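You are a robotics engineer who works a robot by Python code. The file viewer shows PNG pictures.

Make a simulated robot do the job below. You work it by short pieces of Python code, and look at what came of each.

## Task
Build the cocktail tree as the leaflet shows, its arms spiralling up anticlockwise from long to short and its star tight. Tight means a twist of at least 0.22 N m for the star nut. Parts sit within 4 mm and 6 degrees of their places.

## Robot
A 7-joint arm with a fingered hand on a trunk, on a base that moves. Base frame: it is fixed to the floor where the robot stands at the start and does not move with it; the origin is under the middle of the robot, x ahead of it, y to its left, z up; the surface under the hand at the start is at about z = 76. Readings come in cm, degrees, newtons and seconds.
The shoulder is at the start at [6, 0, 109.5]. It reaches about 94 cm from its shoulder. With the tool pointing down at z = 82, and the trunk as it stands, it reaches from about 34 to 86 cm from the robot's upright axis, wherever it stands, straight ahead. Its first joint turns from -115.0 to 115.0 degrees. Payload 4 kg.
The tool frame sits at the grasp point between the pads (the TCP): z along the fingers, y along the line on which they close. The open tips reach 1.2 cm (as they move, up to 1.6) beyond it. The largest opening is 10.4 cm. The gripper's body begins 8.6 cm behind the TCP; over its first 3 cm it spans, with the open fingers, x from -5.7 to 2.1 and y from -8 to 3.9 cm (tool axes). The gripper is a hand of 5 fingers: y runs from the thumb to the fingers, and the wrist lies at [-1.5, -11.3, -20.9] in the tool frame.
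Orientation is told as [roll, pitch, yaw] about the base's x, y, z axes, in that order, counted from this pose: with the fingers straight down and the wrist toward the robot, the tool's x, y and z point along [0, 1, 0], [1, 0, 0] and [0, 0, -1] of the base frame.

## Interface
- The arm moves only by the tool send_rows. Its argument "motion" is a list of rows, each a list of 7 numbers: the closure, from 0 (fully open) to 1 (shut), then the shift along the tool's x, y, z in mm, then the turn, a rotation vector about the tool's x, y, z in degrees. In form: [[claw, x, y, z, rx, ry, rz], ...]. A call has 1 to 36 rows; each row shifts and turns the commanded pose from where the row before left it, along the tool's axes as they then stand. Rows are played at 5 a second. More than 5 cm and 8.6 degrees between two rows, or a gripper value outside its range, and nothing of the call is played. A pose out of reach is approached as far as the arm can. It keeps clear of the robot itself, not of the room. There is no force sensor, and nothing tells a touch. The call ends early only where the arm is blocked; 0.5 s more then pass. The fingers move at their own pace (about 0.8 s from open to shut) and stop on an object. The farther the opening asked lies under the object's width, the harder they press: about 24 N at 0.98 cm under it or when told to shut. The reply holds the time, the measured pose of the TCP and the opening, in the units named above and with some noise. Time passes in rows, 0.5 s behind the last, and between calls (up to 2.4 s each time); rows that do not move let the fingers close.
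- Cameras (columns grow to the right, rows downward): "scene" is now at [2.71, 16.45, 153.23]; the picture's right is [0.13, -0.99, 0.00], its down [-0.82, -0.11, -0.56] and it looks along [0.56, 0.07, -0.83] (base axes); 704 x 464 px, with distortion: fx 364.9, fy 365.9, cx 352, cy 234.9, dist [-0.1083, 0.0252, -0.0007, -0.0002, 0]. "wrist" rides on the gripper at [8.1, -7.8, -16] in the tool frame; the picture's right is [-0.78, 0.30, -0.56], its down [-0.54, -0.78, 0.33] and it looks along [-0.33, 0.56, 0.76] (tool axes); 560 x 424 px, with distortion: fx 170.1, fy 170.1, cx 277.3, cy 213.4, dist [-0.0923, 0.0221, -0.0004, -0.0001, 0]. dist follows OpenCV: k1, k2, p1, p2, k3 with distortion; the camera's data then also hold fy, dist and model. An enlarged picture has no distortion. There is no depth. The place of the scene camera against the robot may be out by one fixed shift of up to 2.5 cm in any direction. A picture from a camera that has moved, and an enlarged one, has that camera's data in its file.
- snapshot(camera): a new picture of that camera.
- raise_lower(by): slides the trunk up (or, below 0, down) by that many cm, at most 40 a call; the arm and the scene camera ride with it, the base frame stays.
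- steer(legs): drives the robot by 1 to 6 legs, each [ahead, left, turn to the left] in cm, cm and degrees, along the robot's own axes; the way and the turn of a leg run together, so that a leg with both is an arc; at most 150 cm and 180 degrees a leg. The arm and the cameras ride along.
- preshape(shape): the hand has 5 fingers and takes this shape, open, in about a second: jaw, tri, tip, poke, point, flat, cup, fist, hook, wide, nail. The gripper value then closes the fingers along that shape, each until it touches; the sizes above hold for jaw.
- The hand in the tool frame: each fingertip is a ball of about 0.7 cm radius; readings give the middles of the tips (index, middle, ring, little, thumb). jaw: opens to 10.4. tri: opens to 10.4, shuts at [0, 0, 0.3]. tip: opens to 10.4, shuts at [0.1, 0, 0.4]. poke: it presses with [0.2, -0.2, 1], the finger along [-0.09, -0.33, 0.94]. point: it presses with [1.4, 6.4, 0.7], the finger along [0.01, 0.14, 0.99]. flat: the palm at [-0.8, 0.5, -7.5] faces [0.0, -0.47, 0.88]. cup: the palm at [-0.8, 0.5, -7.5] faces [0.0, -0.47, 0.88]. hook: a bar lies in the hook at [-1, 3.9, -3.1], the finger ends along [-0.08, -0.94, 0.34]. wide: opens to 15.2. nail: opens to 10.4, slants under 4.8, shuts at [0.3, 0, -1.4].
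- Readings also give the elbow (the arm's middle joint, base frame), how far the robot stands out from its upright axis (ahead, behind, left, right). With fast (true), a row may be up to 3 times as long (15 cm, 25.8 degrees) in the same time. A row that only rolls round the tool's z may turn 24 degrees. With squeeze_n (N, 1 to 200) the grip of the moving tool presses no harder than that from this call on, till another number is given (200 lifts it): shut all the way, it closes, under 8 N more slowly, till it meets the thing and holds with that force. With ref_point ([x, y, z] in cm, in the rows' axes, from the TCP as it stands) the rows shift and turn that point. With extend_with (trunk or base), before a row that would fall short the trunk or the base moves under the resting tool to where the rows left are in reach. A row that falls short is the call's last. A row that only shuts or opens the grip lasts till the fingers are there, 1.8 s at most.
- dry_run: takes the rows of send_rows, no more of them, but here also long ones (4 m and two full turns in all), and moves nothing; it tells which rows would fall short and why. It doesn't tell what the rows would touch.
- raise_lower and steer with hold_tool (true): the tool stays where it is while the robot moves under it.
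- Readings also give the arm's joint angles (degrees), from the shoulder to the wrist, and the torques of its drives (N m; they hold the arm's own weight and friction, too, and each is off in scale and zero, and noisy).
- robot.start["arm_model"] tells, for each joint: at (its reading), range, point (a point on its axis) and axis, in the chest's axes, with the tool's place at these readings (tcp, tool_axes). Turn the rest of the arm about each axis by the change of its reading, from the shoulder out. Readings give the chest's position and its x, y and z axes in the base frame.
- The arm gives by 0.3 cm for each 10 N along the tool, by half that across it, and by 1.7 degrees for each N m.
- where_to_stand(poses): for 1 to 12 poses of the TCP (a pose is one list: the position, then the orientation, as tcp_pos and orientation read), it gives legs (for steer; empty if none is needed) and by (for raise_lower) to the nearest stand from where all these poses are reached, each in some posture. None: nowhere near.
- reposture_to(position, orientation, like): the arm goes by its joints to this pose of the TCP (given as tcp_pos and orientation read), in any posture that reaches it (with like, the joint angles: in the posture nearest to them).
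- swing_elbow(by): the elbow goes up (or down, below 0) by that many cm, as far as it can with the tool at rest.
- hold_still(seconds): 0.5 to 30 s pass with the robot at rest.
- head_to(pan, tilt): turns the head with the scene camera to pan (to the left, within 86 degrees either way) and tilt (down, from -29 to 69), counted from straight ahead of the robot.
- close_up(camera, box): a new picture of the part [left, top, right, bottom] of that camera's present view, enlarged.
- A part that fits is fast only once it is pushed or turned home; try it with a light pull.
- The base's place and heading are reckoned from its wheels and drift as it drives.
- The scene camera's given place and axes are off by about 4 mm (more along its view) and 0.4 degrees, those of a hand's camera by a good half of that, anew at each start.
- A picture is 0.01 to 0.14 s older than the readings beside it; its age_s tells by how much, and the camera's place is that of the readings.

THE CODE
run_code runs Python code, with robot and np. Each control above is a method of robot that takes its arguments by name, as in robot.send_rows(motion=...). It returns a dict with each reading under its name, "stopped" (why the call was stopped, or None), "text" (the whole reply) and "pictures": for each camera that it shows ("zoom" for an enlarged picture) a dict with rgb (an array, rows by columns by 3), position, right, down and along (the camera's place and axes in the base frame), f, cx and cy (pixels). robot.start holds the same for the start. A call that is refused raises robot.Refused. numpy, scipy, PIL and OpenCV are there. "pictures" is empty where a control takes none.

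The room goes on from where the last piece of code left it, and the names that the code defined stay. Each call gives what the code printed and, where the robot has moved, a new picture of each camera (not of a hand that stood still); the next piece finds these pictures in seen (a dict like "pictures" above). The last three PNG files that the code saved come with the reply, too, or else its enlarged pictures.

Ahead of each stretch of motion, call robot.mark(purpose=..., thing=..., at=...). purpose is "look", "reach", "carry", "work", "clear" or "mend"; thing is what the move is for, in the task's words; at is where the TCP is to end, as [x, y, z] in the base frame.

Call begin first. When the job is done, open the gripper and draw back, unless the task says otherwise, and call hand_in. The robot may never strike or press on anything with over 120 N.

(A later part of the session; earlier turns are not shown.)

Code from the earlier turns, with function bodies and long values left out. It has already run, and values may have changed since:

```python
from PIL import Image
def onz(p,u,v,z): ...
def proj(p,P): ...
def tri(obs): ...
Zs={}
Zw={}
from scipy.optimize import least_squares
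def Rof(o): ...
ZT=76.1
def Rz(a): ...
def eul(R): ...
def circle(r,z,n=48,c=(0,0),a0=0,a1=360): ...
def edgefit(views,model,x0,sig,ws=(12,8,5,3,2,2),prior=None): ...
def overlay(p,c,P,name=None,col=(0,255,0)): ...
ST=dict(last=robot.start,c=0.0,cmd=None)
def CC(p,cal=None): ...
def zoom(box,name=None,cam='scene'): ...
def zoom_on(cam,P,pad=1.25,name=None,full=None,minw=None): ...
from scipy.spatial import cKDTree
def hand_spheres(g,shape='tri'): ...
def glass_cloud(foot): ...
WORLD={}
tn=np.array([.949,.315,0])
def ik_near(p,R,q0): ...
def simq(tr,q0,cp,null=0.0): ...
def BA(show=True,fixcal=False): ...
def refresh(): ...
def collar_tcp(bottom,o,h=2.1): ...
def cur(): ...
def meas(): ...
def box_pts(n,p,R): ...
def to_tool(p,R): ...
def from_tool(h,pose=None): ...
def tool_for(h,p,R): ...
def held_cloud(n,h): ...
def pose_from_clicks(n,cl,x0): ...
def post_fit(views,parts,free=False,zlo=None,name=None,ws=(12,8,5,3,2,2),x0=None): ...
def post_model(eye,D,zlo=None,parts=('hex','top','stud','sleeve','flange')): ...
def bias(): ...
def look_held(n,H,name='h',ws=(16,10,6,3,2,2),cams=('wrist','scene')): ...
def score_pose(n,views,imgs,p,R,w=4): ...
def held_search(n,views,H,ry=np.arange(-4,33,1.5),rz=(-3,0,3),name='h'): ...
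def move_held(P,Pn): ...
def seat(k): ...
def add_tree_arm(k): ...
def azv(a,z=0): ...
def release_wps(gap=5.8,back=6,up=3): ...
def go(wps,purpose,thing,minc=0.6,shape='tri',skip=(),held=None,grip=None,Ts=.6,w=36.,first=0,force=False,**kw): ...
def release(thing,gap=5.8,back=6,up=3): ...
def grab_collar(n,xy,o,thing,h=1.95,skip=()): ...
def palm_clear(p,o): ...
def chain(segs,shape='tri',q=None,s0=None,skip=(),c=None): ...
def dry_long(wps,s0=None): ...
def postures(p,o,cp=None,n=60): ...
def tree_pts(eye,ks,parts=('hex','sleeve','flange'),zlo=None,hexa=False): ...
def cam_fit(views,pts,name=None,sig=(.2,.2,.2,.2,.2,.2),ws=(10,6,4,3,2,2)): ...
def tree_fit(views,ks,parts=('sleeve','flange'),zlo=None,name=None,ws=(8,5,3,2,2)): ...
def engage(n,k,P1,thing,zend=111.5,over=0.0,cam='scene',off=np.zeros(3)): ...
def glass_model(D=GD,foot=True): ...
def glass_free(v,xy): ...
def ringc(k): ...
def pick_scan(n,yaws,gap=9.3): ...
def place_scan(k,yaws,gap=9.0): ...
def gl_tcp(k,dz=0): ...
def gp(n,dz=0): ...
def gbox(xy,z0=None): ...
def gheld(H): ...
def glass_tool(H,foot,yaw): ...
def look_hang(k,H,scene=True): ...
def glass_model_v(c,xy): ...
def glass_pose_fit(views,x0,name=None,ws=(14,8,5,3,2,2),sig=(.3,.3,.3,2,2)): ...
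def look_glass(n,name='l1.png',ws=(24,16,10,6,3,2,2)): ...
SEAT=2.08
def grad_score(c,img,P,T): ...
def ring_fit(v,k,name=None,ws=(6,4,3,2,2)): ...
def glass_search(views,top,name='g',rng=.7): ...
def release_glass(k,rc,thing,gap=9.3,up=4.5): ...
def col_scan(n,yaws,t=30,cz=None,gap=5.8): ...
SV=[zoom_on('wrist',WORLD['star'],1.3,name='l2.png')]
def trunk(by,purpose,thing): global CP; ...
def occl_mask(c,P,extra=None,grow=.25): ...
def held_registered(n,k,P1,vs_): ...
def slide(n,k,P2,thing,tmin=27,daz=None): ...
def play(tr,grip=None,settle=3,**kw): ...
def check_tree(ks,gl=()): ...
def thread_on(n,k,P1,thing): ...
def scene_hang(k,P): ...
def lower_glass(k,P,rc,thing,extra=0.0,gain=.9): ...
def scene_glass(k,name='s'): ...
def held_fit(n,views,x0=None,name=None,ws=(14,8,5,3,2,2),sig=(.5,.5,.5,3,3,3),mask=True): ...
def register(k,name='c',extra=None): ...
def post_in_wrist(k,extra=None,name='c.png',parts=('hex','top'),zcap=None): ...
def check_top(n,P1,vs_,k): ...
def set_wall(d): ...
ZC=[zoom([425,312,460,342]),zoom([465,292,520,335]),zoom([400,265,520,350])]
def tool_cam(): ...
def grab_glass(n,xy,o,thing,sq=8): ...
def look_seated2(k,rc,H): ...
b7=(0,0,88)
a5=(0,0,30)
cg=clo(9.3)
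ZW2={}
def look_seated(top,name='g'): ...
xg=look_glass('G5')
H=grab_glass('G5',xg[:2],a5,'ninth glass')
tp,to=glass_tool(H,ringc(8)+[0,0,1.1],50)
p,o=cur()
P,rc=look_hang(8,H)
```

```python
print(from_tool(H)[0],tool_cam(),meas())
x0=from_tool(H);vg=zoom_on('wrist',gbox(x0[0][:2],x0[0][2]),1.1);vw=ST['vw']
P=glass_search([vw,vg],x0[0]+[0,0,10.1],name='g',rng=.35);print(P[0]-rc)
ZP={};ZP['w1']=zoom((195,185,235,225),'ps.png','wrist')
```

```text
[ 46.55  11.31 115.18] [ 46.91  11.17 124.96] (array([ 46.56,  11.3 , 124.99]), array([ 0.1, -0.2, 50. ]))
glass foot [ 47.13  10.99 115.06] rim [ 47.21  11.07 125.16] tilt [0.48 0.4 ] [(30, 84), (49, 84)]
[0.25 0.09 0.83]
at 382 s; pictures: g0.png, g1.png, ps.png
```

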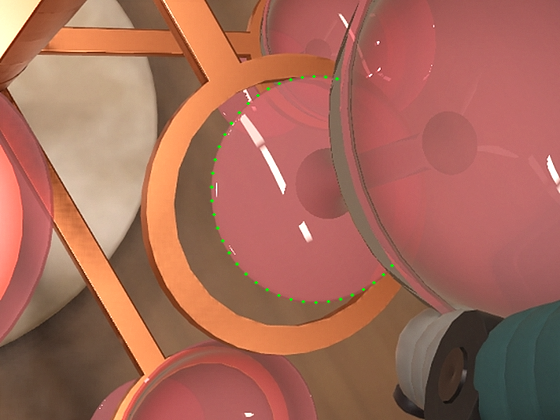

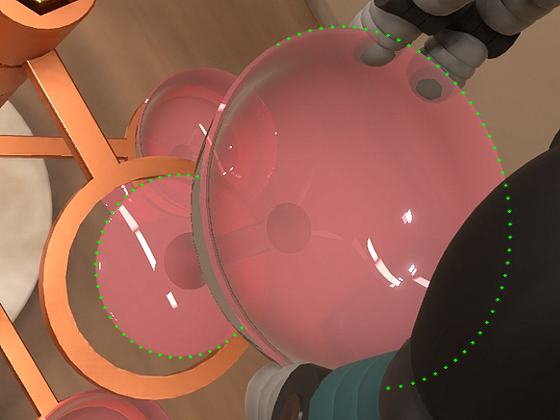

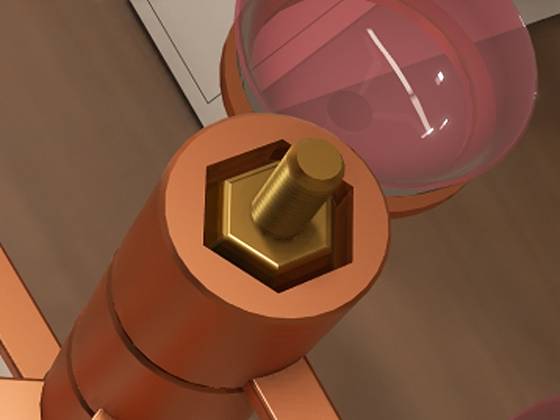

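```python
ZP['s1']=zoom((345,220,385,260),'ps2.png','scene')
Pn=lower_glass(8,P,rc,'ninth glass')
```

```text
clear: hand-post 4.6@11, hand-H7 4.8@11, hand-T7 5.9@11, hand-T6 7.8@11, hand-T5 10.3@11 | joint margin (np.float64(30.5), 11.0) q end [ 47.  42.  59. 122. -35.  10. -20.]
t 385.1 tcp [46.38, 11.12, 116.21] [-0.3, -0.6, 49.9] gap 6.57 stop None 
 q [46.5, 41.7, 58.9, 122.0, -36.1, 9.4, -19.1] elbow [21.95, -16.76, 161.32] chest [0.21, 0.05, 134.96] 
 tips [[0.86, 3.94, 0.37], [-0.85, 4.04, 0.4], [-2.5, -0.44, -6.43], [-3.7, -0.58, -7.09], [0.05, -4.21, 0.29]] tq [1.58, -17.29, 2.3, -3.33, -0.05, -0.6, 0.05]
 off aim [-0.1   0.33 -0.12] [-0.2  -0.05 -0.1 ]
glass foot [ 46.64  10.92 106.59] rim [ 46.45  11.02 116.69] tilt [-1.07  0.59] [(40, 84)]
rim off its seat [-0.43  0.11  0.38]
in hand now [-0.28 -0.09  9.62]
at 385 s; pictures: scene, wrist, ps2.png, g0.png
```

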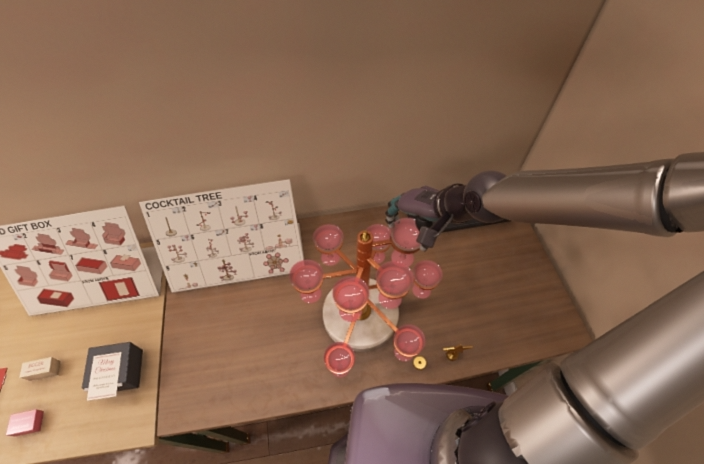

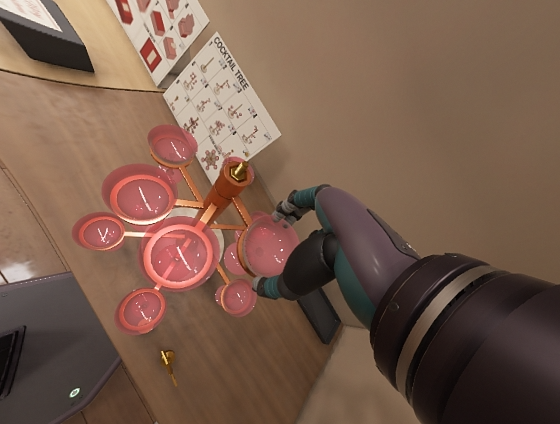

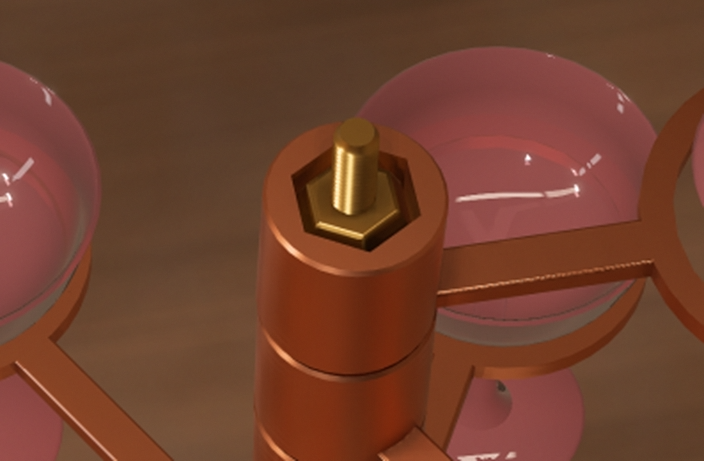

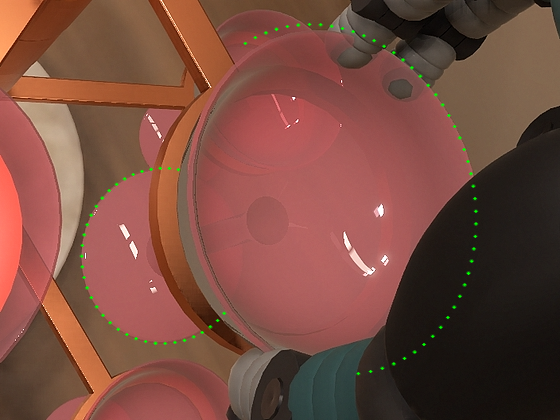

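```python
top=rc+[0,0,SEAT]
vw=zoom_on('wrist',gbox(top[:2],top[2]-10.1),1.2)
P2=glass_pose_fit([vw],(top-[0,0,10.1],np.eye(3)),name='g',sig=(.25,.25,.2,2,2),ws=(8,6,3,2,2));print(P2[0]+P2[1]@[0,0,10.1]-rc)
vs=zoom_on('scene',gbox(top[:2],top[2]-10.1),1.3,name='l2.png')
ZP['w2']=zoom((215,150,260,195),'ps.png','wrist')
```

```text
glass foot [ 46.7   10.94 106.33] rim [ 46.85  10.94 116.43] tilt [ 0.85 -0.02] [(52, 84)]
[-0.03  0.03  2.2 ]
at 385 s; pictures: g0.png, l2.png, ps.png
```

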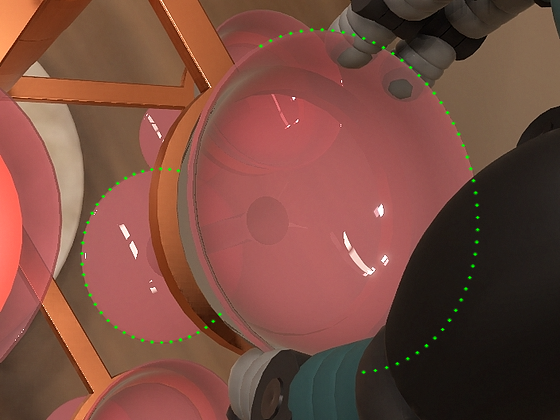

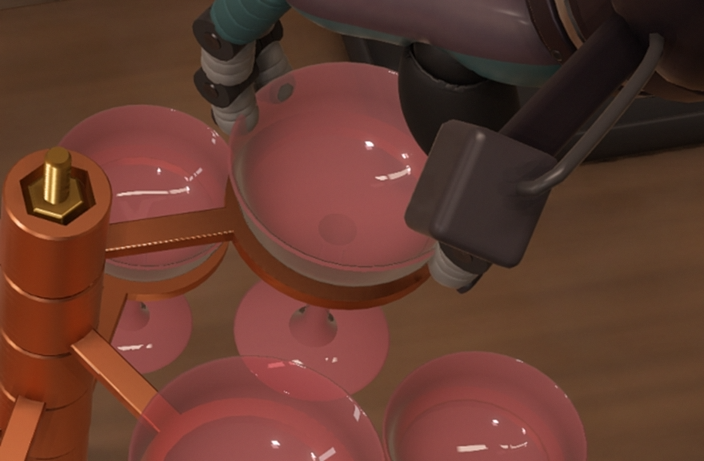

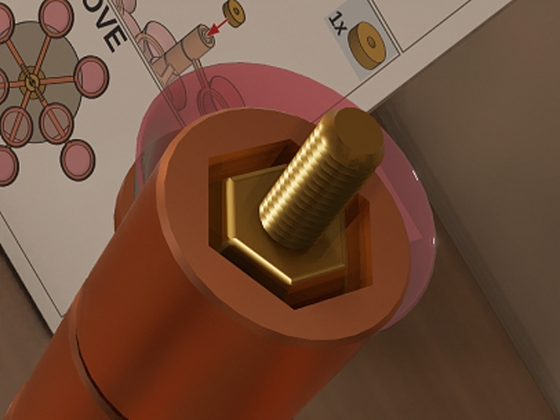

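```python
Pr=release_glass(8,rc,'ninth glass',gap=8.8,up=4.5)
ZP['w3']=zoom((205,175,250,220),'ps.png','wrist')
```

```text
t 387.4 tcp [46.32, 10.93, 120.62] [-0.5, -0.5, 50.0] gap 8.86 stop None 
 q [54.1, 39.2, 69.5, 121.0, -32.3, 17.1, -20.4] elbow [19.12, -18.12, 162.33] chest [0.19, 0.03, 134.96] 
 tips [[0.93, 5.14, 0.39], [-0.89, 5.06, 0.42], [-2.43, -0.69, -5.48], [-3.65, -0.84, -6.26], [-0.02, -5.26, 0.3]] tq [1.0, -16.13, 3.12, -4.61, 0.2, -0.59, 0.19]
 off aim [-0.16  0.14 -0.21] [-0.4   0.05 -0.  ]
glass foot [ 47.07  11.09 106.22] rim [ 47.01  10.98 116.32] tilt [-0.34 -0.61] [(70, 84)]
rim over ring [0.13 0.07 2.09]
at 387 s; pictures: scene, wrist, g0.png, ps.png
```

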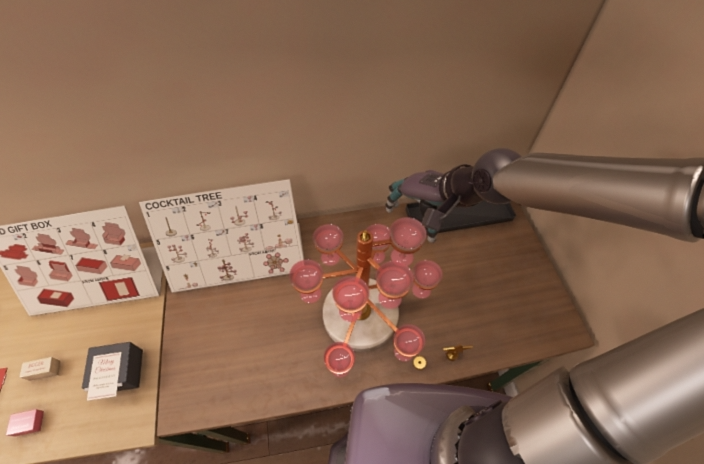

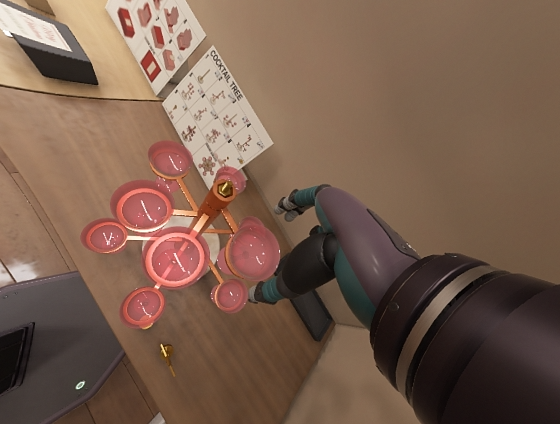

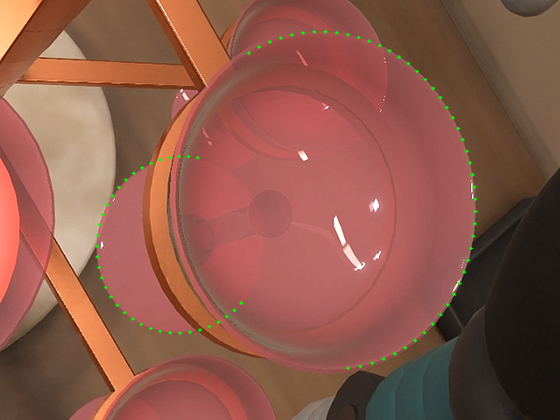

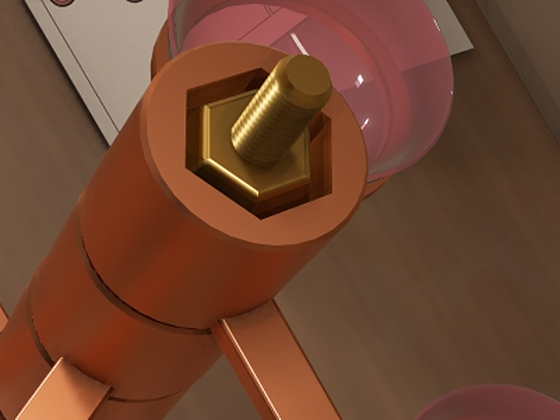

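```python
z1=zoom((235,215,305,285),'a1.png','scene')
z2=zoom((160,245,240,295),'a2.png','scene')
ZS=zoom((390,330,480,385),'a3.png','scene')
```

```text
at 387 s; pictures: a1.png, a2.png, a3.png
```

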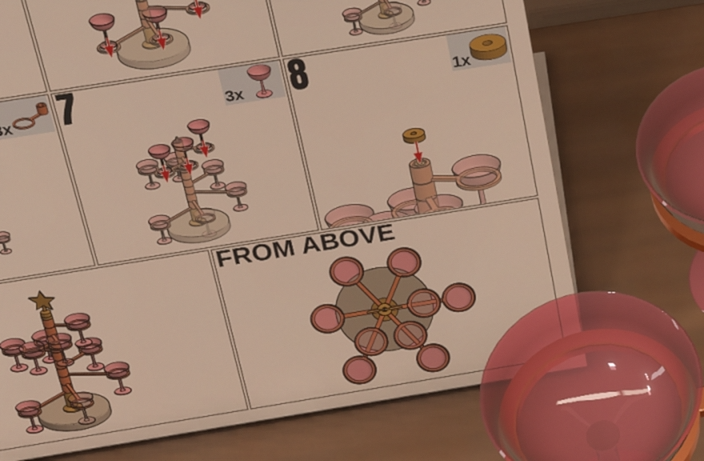

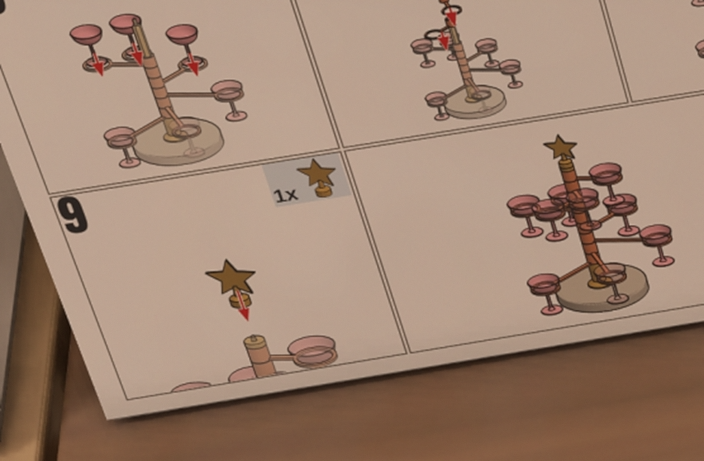

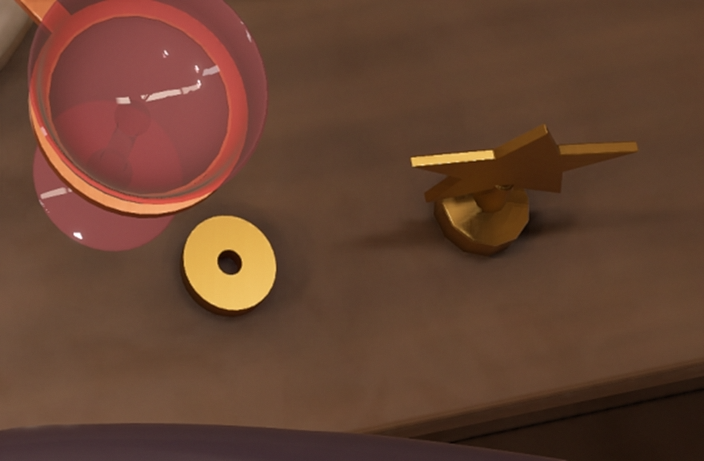

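```python
def cap_model(eye,x,y,zt,r,h,rh,ref=None,n=48):
    rx,ry=(x,y) if ref is None else ref
    a,b,nn=circle(r,zt,n,(x,y));u=eye[:2]-np.array([rx,ry]);u=u/np.linalg.norm(u)
    a2,b2,_=circle(r,zt-h,n,(x,y));m=nn[:,:2]@u>.25
    a3,b3,_=circle(rh,zt,20,(x,y))
    return np.vstack([a,a2[m],a3]),np.vstack([b,b2[m],b3])
views=[ZS,ZW2['a'],ZW2['b'],ZW2['c']];cs=[CC(v) for v in views]
X,e=tri([(cs[0],229.5,262.5),(cs[1],106,113),(cs[2],283,87),(cs[3],294,82)]);print(X,e)
for c,uv in zip(cs,[(229.5,262.5),(106,113),(283,87),(294,82)]): print(onz(c,*uv,ZT+.9))
res=[]
for i,(v,c,uv) in enumerate(zip(views,cs,[(229.5,262.5),(106,113),(283,87),(294,82)])):
    x0=onz(c,*uv,ZT+.9)
    def model(x,i,ref): return (c,*cap_model(c['position'],x[0],x[1],ZT+.9,x[2],x[3],x[4],ref=x0[:2]))
    x,info=edgefit([v],model,[x0[0],x0[1],1.6,.8,.42],[.3,.3,.2,.3,.1],ws=(6,4,3,2,2));print(x,info)
    overlay(v,*model(x,0,x)[:2],'c%d.png'%i) if i<2 else None
```

```text
[31.97  1.65 77.04] [np.float64(0.08465642735153325), np.float64(0.06466992440897473), np.float64(0.12029882614373762), np.float64(0.02732065198058893)]
[31.92  1.59 76.99]
[31.87  1.68 76.99]
[32.08  1.71 76.99]
[32.    1.65 76.99]
[31.94  1.6   1.66  0.02  0.43] [(88, 88)]
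[31.9   1.72  1.65  1.    0.44] [(83, 88)]
[32.02  1.71  1.64  0.7   0.43] [(80, 88)]
[32.    1.65  1.64  0.66  0.43] [(76, 88)]
at 387 s; pictures: c0.png, c1.png
```

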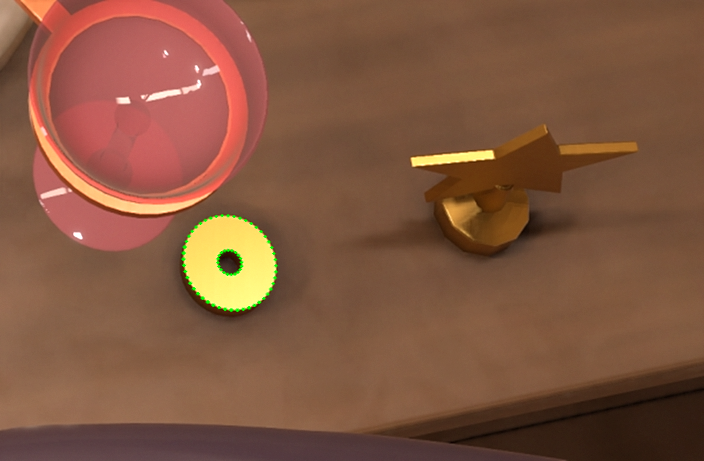

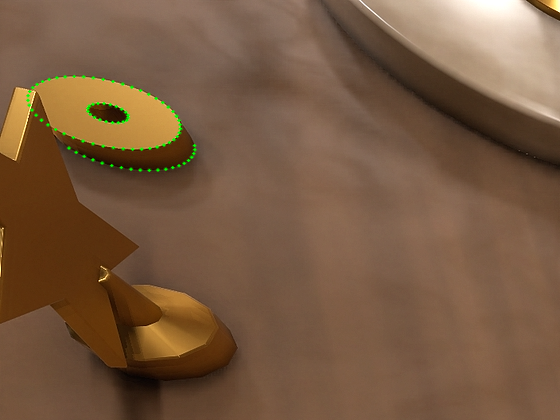

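```python
ims=[Zs['star'],Zw['star'],ZC[1]]
for i,v in enumerate(ims):
    Image.fromarray(np.clip(v['rgb']*1.4,0,255).astype(np.uint8)).save('s%d.png'%i);print(v['kind'],v['position'],v['f'])
print(len(SV),[ (v['kind'],np.round(v['position'],1)) for v in SV])
```

```text
scene [  2.71  16.45 153.23] 2435.9
wrist [ 44.68   0.24 119.  ] 561.3
scene [  2.86  16.32 151.21] 3703.0
1 [('wrist', array([ 37.5, -11.7, 102.2]))]
at 387 s; pictures: s0.png, s1.png, s2.png
```

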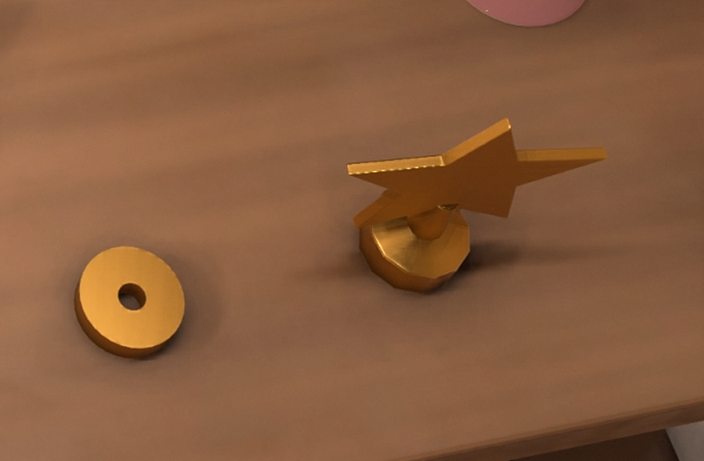

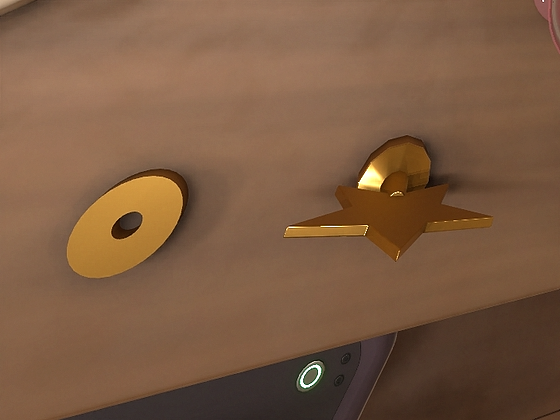

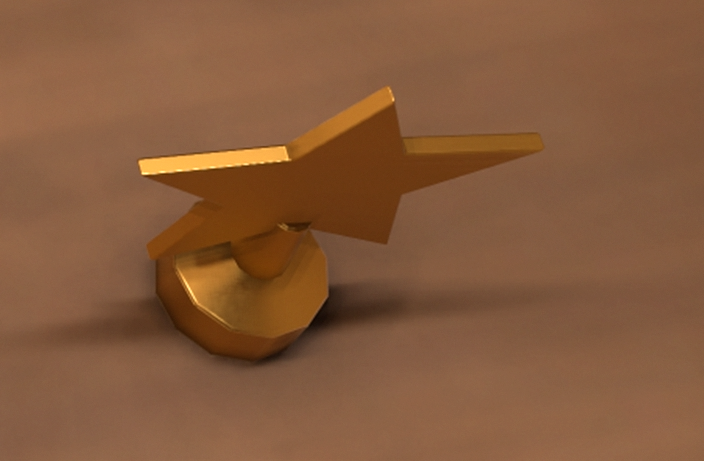

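```python
def star_corner(i,side,R,r,t):
    """i: 0 top tip, 1 inner toward +u, 2 side tip +u, 3 inner, 4 lower tip +u, 5 bottom inner ...; local x=u (in plate), y=normal, z up from star centre"""
    a=np.radians(36*i);q=R if i%2==0 else r
    return np.array([q*np.sin(a),side*t/2,q*np.cos(a)])
# u = azimuth ~102 deg (toward +y), normal y_local = azimuth 192 (toward robot)
obs={0:[(2,1,141,174),(2,-1,139,160),(1,1,290,159),(1,-1,288,146),(0,1,393,99),(0,-1,389,86),(9,1,405,152),(9,-1,403,138),(8,1,543,148),(8,-1,540,133),(7,1,401,194),(6,1,387,244),(4,1,153,262),(4,-1,146,247),(3,1,221,207)],
     1:[(2,-1,287,227),(2,1,284,237),(1,-1,368,225),(1,1,366,235),(0,-1,400,251),(0,1,397,262),(9,-1,428,221),(9,1,425,231),(8,-1,492,215),(8,1,491,223),(4,-1,337,185),(6,-1,447,183),(3,-1,342,208),(7,-1,442,205)],
     2:[(2,-1,36,91),(2,1,15,88),(1,-1,17,160),(3,-1,79,202),(4,-1,138,246),(6,-1,127,367),(7,-1,51,305)]}
cs=[CC(ZC[1]),CC(Zw['star']),CC(ZW2['a'])]
def f(x):
    r=[]
    for k,o in obs.items():
        d=x[7+3*k:10+3*k]
        for i,s,u,v in o: r+=list(proj(cs[k],np.r_[x[0],x[1],x[2]]+d+Rz(x[3])@star_corner(i,s,*x[4:7]))-[u,v])
    return np.r_[r,x[7:]/.1]
s=least_squares(f,np.r_[35.15,-7.35,82,102,4.2,1.8,.4,np.zeros(9)]);print(s.x,np.sqrt(np.mean(s.fun**2)));SX=s.x
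for k,c in enumerate(cs):
    overlay([ZC[1],Zw['star'],ZW2['a']][k],c,np.vstack([np.r_[SX[:3]]+SX[7+3*k:10+3*k]+Rz(SX[3])@star_corner(i,s_,*SX[4:7]) for i in range(10) for s_ in(1,-1)]+[circle(1.6,z,24,SX[:2]+SX[7+3*k:9+3*k])[0] for z in(ZT,ZT+1.2)]),'s%d.png'%k)
```

```text
[ 35.19  -7.45  81.93 101.7    4.16   1.94   0.29  -0.01  -0.02  -0.06  -0.13   0.08   0.06   0.14  -0.06  -0.  ] 1.9805753311392575
at 387 s; pictures: s0.png, s1.png, s2.png
```

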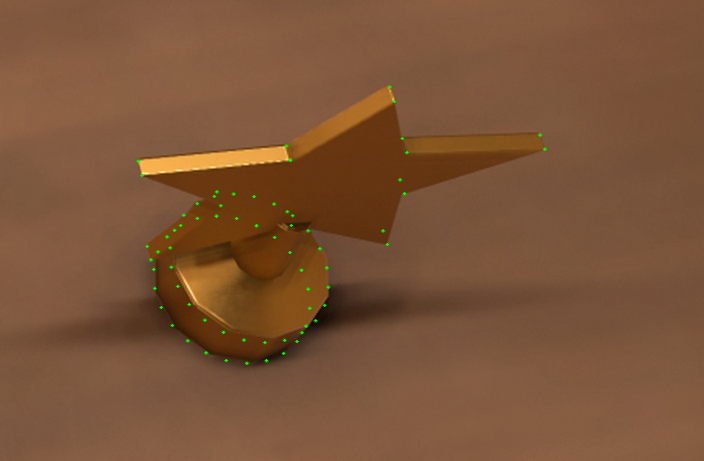

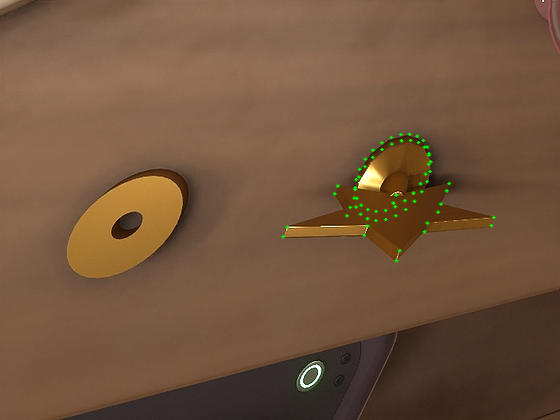

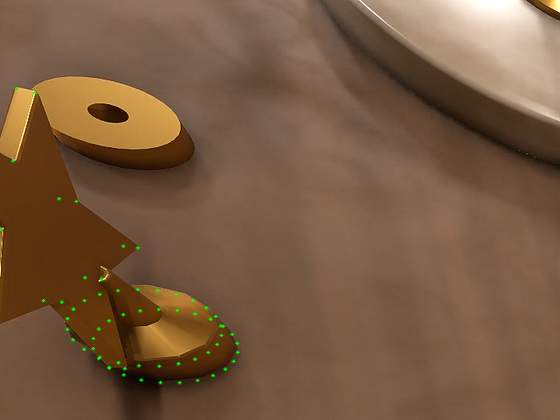

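```python
SR,Sr,St,SH=4.17,1.94,.3,5.84
def star_pts():
    C=np.array([star_corner(i,0,SR,Sr,0) for i in range(11)]);P=[]
    for f_ in(1,.7,.4):
        for i in range(10): P+=[f_*(C[i]*(1-t)+C[i+1]*t) for t in np.linspace(0,1,10,endpoint=False)]
    P=np.array(P)+[0,0,SH];P=np.vstack([P+[0,.15,0],P-[0,.15,0]])
    return np.vstack([P]+[circle(r,z,24)[0] for r,z in((1.6,0),(1.6,.7),(1.6,1.35),(1,1.7),(.5,2.1),(.45,3),(.3,3.9))])
SP=star_pts();SXY=np.array([35.19,-7.45]);SAZ=101.7
WORLD['star']=SP@Rz(SAZ).T+np.r_[SXY,ZT]
CAPXY=np.array([31.95,1.66]);CT=1.0
WORLD['cap']=np.vstack([circle(r,z,30,CAPXY)[0] for r,z in((1.62,ZT+.3),(1.62,ZT+CT),(1,ZT+CT))])
print({k:len(v) for k,v in WORLD.items()})
trees={k:cKDTree(v) for k,v in WORLD.items() if k!='cap'}
def hand_clear(p,o,g,shape):
    R=Rof(o);S=hand_spheres(g,shape);S=np.c_[S[:,:3]@R.T+p,S[:,3]]
    ds={k:(t.query(S[:,:3])[0]-S[:,3]).min() for k,t in trees.items()};k=min(ds,key=ds.get);return ds[k],k
pc=np.r_[CAPXY,ZT+1.15]
for sh in('tri','tip'):
  print(sh)
  for yaw in range(-180,180,15):
    print(yaw,' '.join('%5.1f%-5s'%min(hand_clear(pc,(ro,0,0) if 0 else eul(Rz(yaw)@Rof((ro,0,0))),g,sh) for g in(3.2,4.6)) for ro in(-40,-30,-20,-10,0,10,20,30,40)))
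```

```text
{'post': 1570, 'marble': 806, 'leaflet': 5805, 'wallB': 6741, 'wallR': 16416, 'star': 768, 'cap': 90, 'T0': 214, 'T1': 214, 'T2': 214, 'H0': 302, 'H1': 302, 'H2': 302, 'T3': 206, 'T4': 206, 'tray': 180, 'T5': 206, 'H3': 302, 'H4': 302, 'H5': 302, 'T6': 198, 'T7': 198, 'T8': 198, 'H6': 302, 'H7': 302, 'H8': 302}
tri
-180  -0.5star    0.2H1     -0.7H1     -0.9H2     -1.7H2     -2.2T1     -2.0T1     -2.3T2     -3.4T1   
-165  -0.2star   -0.1H2     -1.8H2     -1.9H2     -2.5H1     -3.5T1     -2.8T1     -3.6T1     -1.9T1   
-150  -1.7H2     -3.7H2     -3.1H2     -2.0H1     -3.7T1     -3.8H1     -3.0H1     -1.3T1     -1.1H1   
-135  -4.4H2     -4.2H2     -2.4H2     -3.1H1     -3.8H1     -4.1H1     -2.9T1     -1.0T1     -2.4H0   
-120  -4.2H2     -3.5H2     -2.2T1     -3.8H1     -3.2H1     -4.2H1     -2.5T1     -1.3H1     -1.8H0   
-105  -4.2T2     -1.4T1     -3.5T1     -3.4H1     -3.1H1     -3.7H1     -1.6T1     -1.1H1     -0.4H1   
-90  -3.1T2     -2.4T1     -4.0H1     -3.0H1     -3.7H1     -2.6T1     -1.2H1     -0.3H1      0.7H1   
-75  -2.8T1     -3.2T1     -4.0H1     -3.3H1     -3.5T1     -1.3T1     -0.0H1      0.9H1      1.7H1   
-60  -2.9T1     -3.4H1     -4.1H1     -3.8H1     -2.4H1     -0.1H1      0.4star    0.8star    1.2star 
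-45  -1.9T1     -3.3H1     -3.7H1     -3.1H1     -1.2H1      0.3star    0.6star    0.3star    0.5star 
-30  -1.7T1     -3.1T1     -3.2T1     -1.9H1     -0.2H1      0.6star   -0.0star    0.2star   -0.1star 
-15  -1.8H1     -2.1T1     -1.9T1     -0.9H1     -0.2star    0.0star    0.1star   -0.6star   -0.4star 
0  -1.7H1     -1.6H1     -0.8H1      0.1H1     -0.5star   -0.7star   -0.9star   -0.9star   -1.0star 
15  -1.8H1     -1.9H1     -1.0H1     -0.4H1      0.5H1      0.6star   -0.4star   -1.5star   -1.7star 
30  -0.9H1     -0.7H1     -1.0H1     -0.6H1     -0.5H1      0.4H1      0.1star   -1.6star   -1.8star 
45  -0.7H1     -0.8H1     -0.6H1     -0.7H1     -0.5H1     -0.8H1     -0.7star   -1.9star   -2.4star 
60  -0.6H1     -0.7H1     -0.8H1     -0.6H1     -0.9H1     -0.7H1     -0.9H1     -2.0star   -1.7star 
75  -0.7H1     -0.7H1     -0.8H1     -0.7H1     -0.7H1     -0.7H1     -0.8H1     -1.0star   -0.7star 
90  -0.8H1     -0.7H1     -0.5H1     -0.7H1     -0.5H1     -0.9H1     -0.7H1     -0.8H1     -0.8H1   
105  -0.4H1     -0.8H1     -0.8H1     -0.9H1     -0.7H1     -0.9H1     -0.8H1     -0.7H1     -0.8H1   
120  -0.2H1     -0.6H1     -0.7H1     -0.8H1     -0.7H1     -0.8H1     -0.8H1     -2.7H2     -3.3T2   
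135  -0.2H1     -0.6H1     -0.7H1     -0.8H1     -0.9H1     -0.9H1     -3.7H2     -3.6H2     -4.5H2   
150  -1.0star   -1.0star   -0.6H1     -0.7H1     -1.3H1     -2.3H2     -4.4H2     -4.8H2     -3.1T2   
165  -1.8star   -0.7star   -0.9H1     -0.9H1     -1.1H2     -2.8H2     -3.1H2     -3.5T2     -3.6T2   
tip
-180  -0.5star    0.2H1     -0.7H1     -0.9H2     -1.7H2     -2.2T1     -2.0T1     -2.3T2     -3.4T1   
-165  -0.2star   -0.1H2     -1.8H2     -1.9H2     -2.5H1     -3.5T1     -2.8T1     -3.6T1     -1.9T1   
-150  -1.7H2     -3.7H2     -3.1H2     -2.0H1     -3.7T1     -3.8H1     -3.0H1     -1.3T1     -1.1H1   
-135  -4.4H2     -4.2H2     -2.4H2     -3.1H1     -3.8H1     -4.1H1     -2.9T1     -1.0T1     -2.4H0   
-120  -4.2H2     -3.5H2     -2.2T1     -3.8H1     -3.2H1     -4.2H1     -2.5T1     -1.3H1     -1.8H0   
-105  -4.2T2     -1.4T1     -3.5T1     -3.4H1     -3.1H1     -3.7H1     -1.6T1     -1.1H1     -0.4H1   
-90  -3.1T2     -2.4T1     -4.0H1     -3.0H1     -3.7H1     -2.6T1     -1.2H1     -0.3H1      0.7H1   
-75  -2.8T1     -3.2T1     -4.0H1     -3.3H1     -3.5T1     -1.3T1     -0.0H1      0.9H1      1.7H1   
-60  -2.9T1     -3.4H1     -4.1H1     -3.8H1     -2.4H1     -0.1H1      0.5star    1.0star    1.4star 
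-45  -1.9T1     -3.3H1     -3.7H1     -3.1H1     -1.2H1      0.7H1      0.6star    0.3star    0.7star 
-30  -1.7T1     -3.1T1     -3.2T1     -1.9H1     -0.2H1      1.0star    0.9star    0.3star   -0.1star 
-15  -1.8H1     -2.1T1     -1.9T1     -0.9H1     -0.2star    0.0star    0.1star   -0.1star   -0.3star 
0  -1.7H1     -1.6H1     -0.8H1      0.1H1     -0.5star   -0.7star   -0.9star   -0.9star   -1.0star 
15  -1.8H1     -1.9H1     -1.0H1     -0.2H1      0.7H1      0.6star   -0.4star   -1.5star   -1.7star 
30  -0.8H1     -0.7H1     -1.0H1     -0.7H1     -0.3H1      0.6H1      0.1star   -1.6star   -1.8star 
45  -0.7H1     -0.9H1     -0.7H1     -0.6H1     -0.6H1     -0.5H1     -0.7star   -1.9star   -2.4star 
60  -0.7H1     -0.8H1     -0.8H1     -0.9H1     -0.6H1     -0.5H1     -0.8star   -2.0star   -1.7star 
75  -0.5H1     -0.6H1     -0.9H1     -0.8H1     -0.8H1     -0.6H1     -0.7H1     -1.0star   -0.7star 
90  -0.8H1     -0.6H1     -0.7H1     -0.7H1     -0.6H1     -0.6H1     -0.6H1     -0.9H1     -0.7H1   
105  -0.4H1     -0.8H1     -0.8H1     -0.9H1     -0.7H1     -0.9H1     -0.5H1     -0.8H1     -0.8H1   
120  -0.2H1     -0.6H1     -0.7H1     -0.8H1     -0.9H1     -0.7H1     -0.7H1     -2.7H2     -3.3T2   
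135  -0.2H1     -0.6H1     -0.7H1     -0.8H1     -0.9H1     -0.9H1     -3.7H2     -3.6H2     -4.5H2   
150  -1.0star   -1.0star   -0.6H1     -0.7H1     -1.3H1     -2.3H2     -4.4H2     -4.8H2     -3.1T2   
165  -1.8star   -0.7star   -0.9H1     -0.9H1     -1.1H2     -2.8H2     -3.1H2     -3.5T2     -3.6T2
at 387 s; pictures: none, as the robot has not moved
```

```python
def hand_clear(p,o,g,shape,tab=True):
    R=Rof(o);S0=hand_spheres(g,shape);S=np.c_[S0[:,:3]@R.T+p,S0[:,3]]
    ds={k:(trees[k].query(S[:,:3])[0]-S[:,3]).min() for k in('H0','H1','H2','T0','T1','T2','star','marble','H7')}
    far=S0[:,2]<-1.5;e=np.maximum(24-S[far,:3]@tn,0);dz=np.maximum(S[far,2]-ZT,0)
    ds['tab']=(np.hypot(e,dz)-S[far,3]).min()
    k=min(ds,key=ds.get);return ds[k],k
def lean_pose(yaw,ro,xy=None,h=.8):
    R=Rz(yaw)@Rof((ro,0,0));xy=CAPXY if xy is None else xy
    return np.r_[xy,ZT+h]-R@[.1,0,.35],eul(R)
ros=(-75,-65,-55,-45,-35,5,10,15,20,25,30,35,40)
print('   ',' '.join('%9d'%r for r in ros))
for yaw in list(range(-100,31,10))+list(range(70,200,10)):
    print('%4d'%yaw,' '.join('%5.1f%-4s'%min(hand_clear(*lean_pose(yaw,ro),g,'tip') for g in(3.2,4.4)) for ro in ros))
print(ST['last']['text'])
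```

```text
-75       -65       -55       -45       -35         5        10        15        20        25        30        35        40
-100  -2.6tab   -2.7H2    -1.2H2    -4.2T2    -2.4T2    -4.0H1    -3.3T1    -2.1T1    -1.0H1    -1.1H1    -0.7H1    -0.2H1    -0.1tab 
 -90  -2.6tab   -2.1tab   -1.1T2    -4.4T2    -1.5T2    -3.6T1    -2.5T1    -1.3T1    -1.0H1    -0.5H1    -0.0H1     0.4tab   -0.1tab 
 -80  -2.6tab   -2.1tab   -2.1T1    -3.3T2    -2.3T1    -2.8T1    -1.6T1    -0.7H1    -0.2H1     0.3H1     0.8H1     0.4tab   -0.2tab 
 -70  -2.6tab   -4.6T0    -4.8T1    -3.6T1    -3.5T1    -1.9T1    -0.8T1     0.1H1     0.6H1     0.9H1     0.9tab    0.4tab   -0.2tab 
 -60  -2.6tab   -4.6T0    -3.2T1    -3.1T1    -2.6T1    -1.1H1     0.0H1     0.5star   0.6star   0.9star   0.9tab    0.4tab   -0.2tab 
 -50  -2.6tab   -3.3T0    -1.8marble  -1.2H1    -2.7T1    -0.4H1     0.5H1     0.6star   0.4star   0.4star   0.6star   0.4tab   -0.2tab 
 -40  -2.6tab   -3.5T0    -1.8marble  -1.4H1    -2.6T1     0.3H1     0.8H1     0.9star   0.6star   0.3star   0.2star   0.4star  -0.2tab 
 -30  -2.6tab   -4.0H0    -3.7H0    -1.7H1    -2.4T1     0.9star   1.0star   1.1star   0.9star   0.6star   0.1star  -0.1star  -0.2tab 
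 -20  -3.4H0    -4.1T0    -3.9H0    -1.9H1    -2.0T1     0.4star   0.2star   0.4star   0.5star   0.3star   0.4star  -0.1star  -0.5star
 -10  -2.6tab   -4.6H0    -3.5H0    -1.6H1    -1.9T0    -0.4star  -0.2star  -0.4star  -0.3star  -0.3star  -0.5star  -0.3star  -0.5star
   0  -2.6tab   -2.1tab   -1.5H1    -1.6H1    -1.7H1    -0.8star  -0.8star  -0.8star  -0.9star  -0.9star  -1.0star  -0.9star  -0.9star
  10  -2.6tab   -2.1tab   -1.5H1    -2.0H1    -1.6H1     0.1star   0.1star   0.0star  -0.6star  -1.3star  -1.9star  -1.9star  -1.8star
  20  -0.7H1    -0.9H1    -1.0H1    -1.7H1    -1.5H1     0.9H1     0.8star   0.3star  -0.2star  -0.9star  -1.7star  -2.1star  -1.9star
  30  -0.8H1    -0.8H1    -0.9H1    -0.9H1    -1.0H1     0.3H1     0.6star   0.6star  -0.1star  -1.0star  -1.9star  -1.9star  -1.9star
  70  -0.7H1    -0.3H1    -0.7H1    -0.5H1    -0.6H1    -0.6H1    -0.8H1    -0.6H1    -0.7H1    -0.8star  -1.0star  -1.3star  -0.9star
  80  -0.2H1    -0.4H1    -0.3H1    -0.7H1    -0.5H1    -0.7H1    -0.5H1    -0.6H1    -0.6H1    -0.9star  -0.9star  -0.5star  -0.2tab 
  90   0.2tab   -0.2H1    -0.2H1    -0.6H1    -0.6H1    -0.6H1    -0.6H1    -0.7H1    -0.6H1    -0.8H1    -0.6H1    -0.8H1    -0.6H1  
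 100   0.2tab    0.3H1    -0.2H1    -0.2H1    -0.8H1    -0.6H1    -0.8H1    -0.5H1    -0.7H1    -0.6H1    -0.6H1    -0.7H1    -0.8H1  
 110   0.2tab    0.5tab    0.1H1    -0.2H1    -0.5H1    -0.9H1    -0.7H1    -0.8H1    -0.6H1    -0.7H1    -0.8H1    -0.6H1    -1.0H1  
 120   0.2tab    0.5tab    0.5H1    -0.2H1    -0.5H1    -0.7H1    -0.7H1    -0.9H1    -0.7H1    -1.9H2    -2.9H2    -3.4T2    -3.2T2  
 130   0.2tab    0.5tab    0.9tab    0.0H1    -0.3H1    -0.7H1    -0.7H1    -1.1H2    -2.9H2    -4.3H2    -4.4H2    -4.5H2    -4.3H2  
 140   0.2tab    0.5tab    0.9tab    0.4H1    -0.4H1    -1.4H1    -1.2H1    -2.9H2    -4.5H2    -3.6H2    -3.3T2    -4.4H2    -3.9H2  
 150  -1.2tab   -0.7tab    0.1star  -0.9star  -0.8star  -1.9H1    -2.4H2    -3.8H2    -4.3H2    -4.2H2    -4.7H2    -4.4T2    -2.8T2  
 160  -2.6tab   -2.1tab   -1.5star  -2.2star  -1.3star  -1.9H2    -2.9H2    -3.6H2    -4.0H2    -3.3H2    -3.9T2    -4.7T2    -3.2T2  
 170  -2.6star  -3.1star  -2.3star  -2.4star  -0.9star  -2.2H2    -2.5H2    -2.5H2    -1.8H2    -2.2T2    -3.4T2    -4.3T2    -3.5T2  
 180  -2.6tab   -2.3star  -1.7star  -1.4star   0.1star  -2.0H1    -2.3T1    -2.3T1    -1.9T1    -1.8H1    -2.4T2    -3.0T2    -3.6T1  
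 190  -2.6tab   -2.1tab   -1.9star  -0.9star   0.4star  -2.8T1    -3.2T1    -3.0T1    -2.5T1    -3.2T1    -4.2T1    -3.3T1    -3.0T1  
time: 387.4
tcp_pos: [46.32, 10.93, 120.62]
orientation: [-0.5, -0.5, 50.0]
finger_gap: 8.86
shape: tri
fingertips: [[0.93, 5.14, 0.39], [-0.89, 5.06, 0.42], [-2.43, -0.69, -5.48], [-3.65, -0.84, -6.26], [-0.02, -5.26, 0.3]]
joint angles: [54.1, 39.2, 69.5, 121.0, -32.3, 17.1, -20.4]
joint torques: [1.0, -16.13, 3.12, -4.61, 0.2, -0.59, 0.19]
elbow: [19.12, -18.12, 162.33]
joints allow a turn about the tool's z of: [20.0, -190.0]
trunk travel left (down, up): [-93.0, 6.0]
robot x, y, heading: [-0.16, -0.07, 0.3]
stands out: [52.5, 27.6, 27.6, 27.6]
chest position: [0.19, 0.03, 134.96]
chest axes: [[1.0, 0.0, -0.0012], [0.0, 1.0, -0.0002], [0.0012, 0.0002, 1.0]]
head pan, tilt: [7.6, 55.6]
at 387 s; pictures: none, as the robot has not moved
```

```python
def rake_pose(yaw,g,ro=0,gap=.45,h=.8):
    R=Rz(yaw)@Rof((ro,0,0));yf=np.sqrt((1.62+.7+gap)**2-.87**2)
    return np.r_[CAPXY,ZT+h]-R@[0,g/2+.7-yf,.35],eul(R)
gs=(4.2,5,6,7,8,9,10.4)
for ro in(0,4):
  print(ro,'   ',' '.join('%9.1f'%g for g in gs))
  for yaw in range(-45,41,5):
    print('%4d'%yaw,' '.join('%5.1f%-4s'%hand_clear(*rake_pose(yaw,g,ro),g,'tri') for g in gs))
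for yaw,g in((15,4.2),(15,7),(-30,4.2),(-30,7)):
    p,o=rake_pose(yaw,g);print(yaw,g,p);r=dry_long([((40,-5,125),(0,0,40)),(p+[0,-3,25],o),(p,o)]);print(r['text'])
```

```text
0           4.2       5.0       6.0       7.0       8.0       9.0      10.4
 -45  -1.2H1    -1.0H1    -0.7H1    -0.5H1    -0.2H1     0.1H1     0.5T1  
 -40  -0.8H1    -0.6H1    -0.4H1    -0.1H1     0.2H1     0.5H1     0.7T1  
 -35  -0.5H1    -0.3H1    -0.0H1     0.3H1     0.6H1     0.8T1     0.9T1  
 -30  -0.1H1     0.1H1     0.4H1     0.7H1     0.9T1     1.0T1     1.2T1  
 -25   0.2H1     0.4H1     0.7H1     0.9T1     1.0T1     1.2T1     1.1H1  
 -20   0.5star   0.7H1     1.0T1     1.1T1     1.2T1     1.3H1     1.0H1  
 -15  -0.0star   0.4star   0.9star   1.2T1     1.3H1     1.1H1     0.9H1  
 -10  -0.5star  -0.1star   0.4star   0.9star   1.1H1     0.9H1     0.8H1  
  -5  -0.7star  -0.4star   0.0star   0.5star   0.9H1     0.8H1     0.6H1  
   0  -0.6star  -0.5star  -0.3star   0.2star   0.6star   0.6H1     0.4H1  
   5  -0.2star  -0.4star  -0.4star  -0.1star   0.3star   0.4H1     0.3H1  
  10   0.3star  -0.0star  -0.2star  -0.2star  -0.0star   0.2H1     0.1H1  
  15   0.5H1     0.3H1     0.1star  -0.1star  -0.1star  -0.0H1    -0.0H1  
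  20   0.2H1     0.0H1    -0.0H1    -0.1H1    -0.2H1    -0.2H1    -0.2H1  
  25  -0.2H1    -0.2H1    -0.4H1    -0.4H1    -0.4H1    -0.4H1    -0.4H1  
  30  -0.5H1    -0.6H1    -0.7H1    -0.6H1    -0.6H1    -0.6H1    -0.5H1  
  35  -0.9H1    -0.8H1    -0.9H1    -0.8H1    -0.8H1    -0.7H1    -0.6H1  
  40  -0.7H1    -0.6H1    -0.7H1    -0.7H1    -0.7H1    -0.8H1    -0.7H1  
4           4.2       5.0       6.0       7.0       8.0       9.0      10.4
 -45  -0.3H1    -0.2H1     0.0H1     0.3H1     0.5H1     0.8T1     1.0T1  
 -40   0.0H1     0.2H1     0.4H1     0.7H1     0.9T1     1.0T1     1.2T1  
 -35   0.4H1     0.5H1     0.8H1     1.0T1     1.2T1     1.3T1     1.4T1  
 -30   0.7H1     0.9H1     1.1T1     1.3T1     1.3T1     1.5T1     1.6H1  
 -25   0.8star   1.2star   1.3T1     1.4T1     1.5T1     1.7T1     1.5H1  
 -20   0.7star   1.0star   1.5star   1.6T1     1.7T1     1.6H1     1.4H1  
 -15   0.2star   0.5star   1.0star   1.5star   1.7H1     1.5H1     1.3H1  
 -10  -0.3star   0.1star   0.5star   1.0star   1.5H1     1.3H1     1.2H1  
  -5  -0.8star  -0.4star   0.1star   0.6star   1.0star   1.2H1     1.0H1  
   0  -0.8star  -0.7star  -0.4star   0.1star   0.6star   1.0H1     0.8H1  
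   5  -0.4star  -0.6star  -0.6star  -0.3star   0.2star   0.6star   0.7H1  
  10   0.0star  -0.3star  -0.5star  -0.5star  -0.2star   0.2star   0.5H1  
  15   0.5star   0.2star  -0.2star  -0.4star  -0.4star  -0.2star   0.4H1  
  20   0.5H1     0.4H1     0.2star  -0.2star  -0.4star  -0.4star   0.0star
  25   0.2H1     0.1H1     0.0H1    -0.0H1    -0.2star  -0.3star  -0.3star
  30  -0.2H1    -0.2H1    -0.3H1    -0.3H1    -0.3H1    -0.3H1    -0.4star
  35  -0.5H1    -0.5H1    -0.6H1    -0.6H1    -0.6H1    -0.4H1    -0.4H1  
  40  -0.9H1    -0.8H1    -0.9H1    -0.8H1    -0.8H1    -0.7H1    -0.5H1  
15 4.2 [31.79  1.62 77.24]
every row is in reach
every row is in reach
fingertips at the last pose, as now bent (base frame): [[36.4, 4.0, 76.6], [36.9, 2.3, 76.6], [31.7, -0.8, 82.5], [31.8, -2.0, 83.2], [26.7, 0.5, 76.7]]
15 7 [30.43  1.25 77.24]
would fall short: row 2, 3 (row 2: the arm would meet the robot's body; short by 1.9 cm and 2.0 degrees; another posture of the arm reaches the last pose; with extend_with the robot looks for a place from which the rows are in reach)
would fall short: row 2, 3 (row 2: the arm would meet the robot's body; short by 1.9 cm and 2.0 degrees; another posture of the arm reaches the last pose; with extend_with the robot looks for a place from which the rows are in reach)
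fingertips at the last pose, as now bent (base frame): [[35.1, 3.6, 76.6], [35.6, 1.9, 76.6], [30.4, -1.2, 82.5], [30.5, -2.4, 83.2], [25.4, 0.1, 76.7]]
-30 4.2 [31.8   1.75 77.24]
every row is in reach
every row is in reach
fingertips at the last pose, as now bent (base frame): [[36.6, 0.2, 76.6], [35.7, -1.4, 76.6], [29.9, 0.1, 82.5], [29.1, -0.8, 83.2], [27.3, 4.5, 76.7]]
-30 7 [30.59  2.45 77.24]
would fall short: row 2, 3 (row 2: the arm would meet the robot's body; short by 2.7 cm and 8.0 degrees; another posture of the arm reaches the last pose; with extend_with the robot looks for a place from which the rows are in reach)
would fall short: row 2, 3 (row 2: the arm would meet the robot's body; short by 2.7 cm and 8.0 degrees; another posture of the arm reaches the last pose; with extend_with the robot looks for a place from which the rows are in reach)
fingertips at the last pose, as now bent (base frame): [[35.4, 0.9, 76.6], [34.5, -0.7, 76.6], [28.7, 0.8, 82.5], [27.9, -0.1, 83.2], [26.0, 5.2, 76.7]]
at 387 s; pictures: scene, wrist
```

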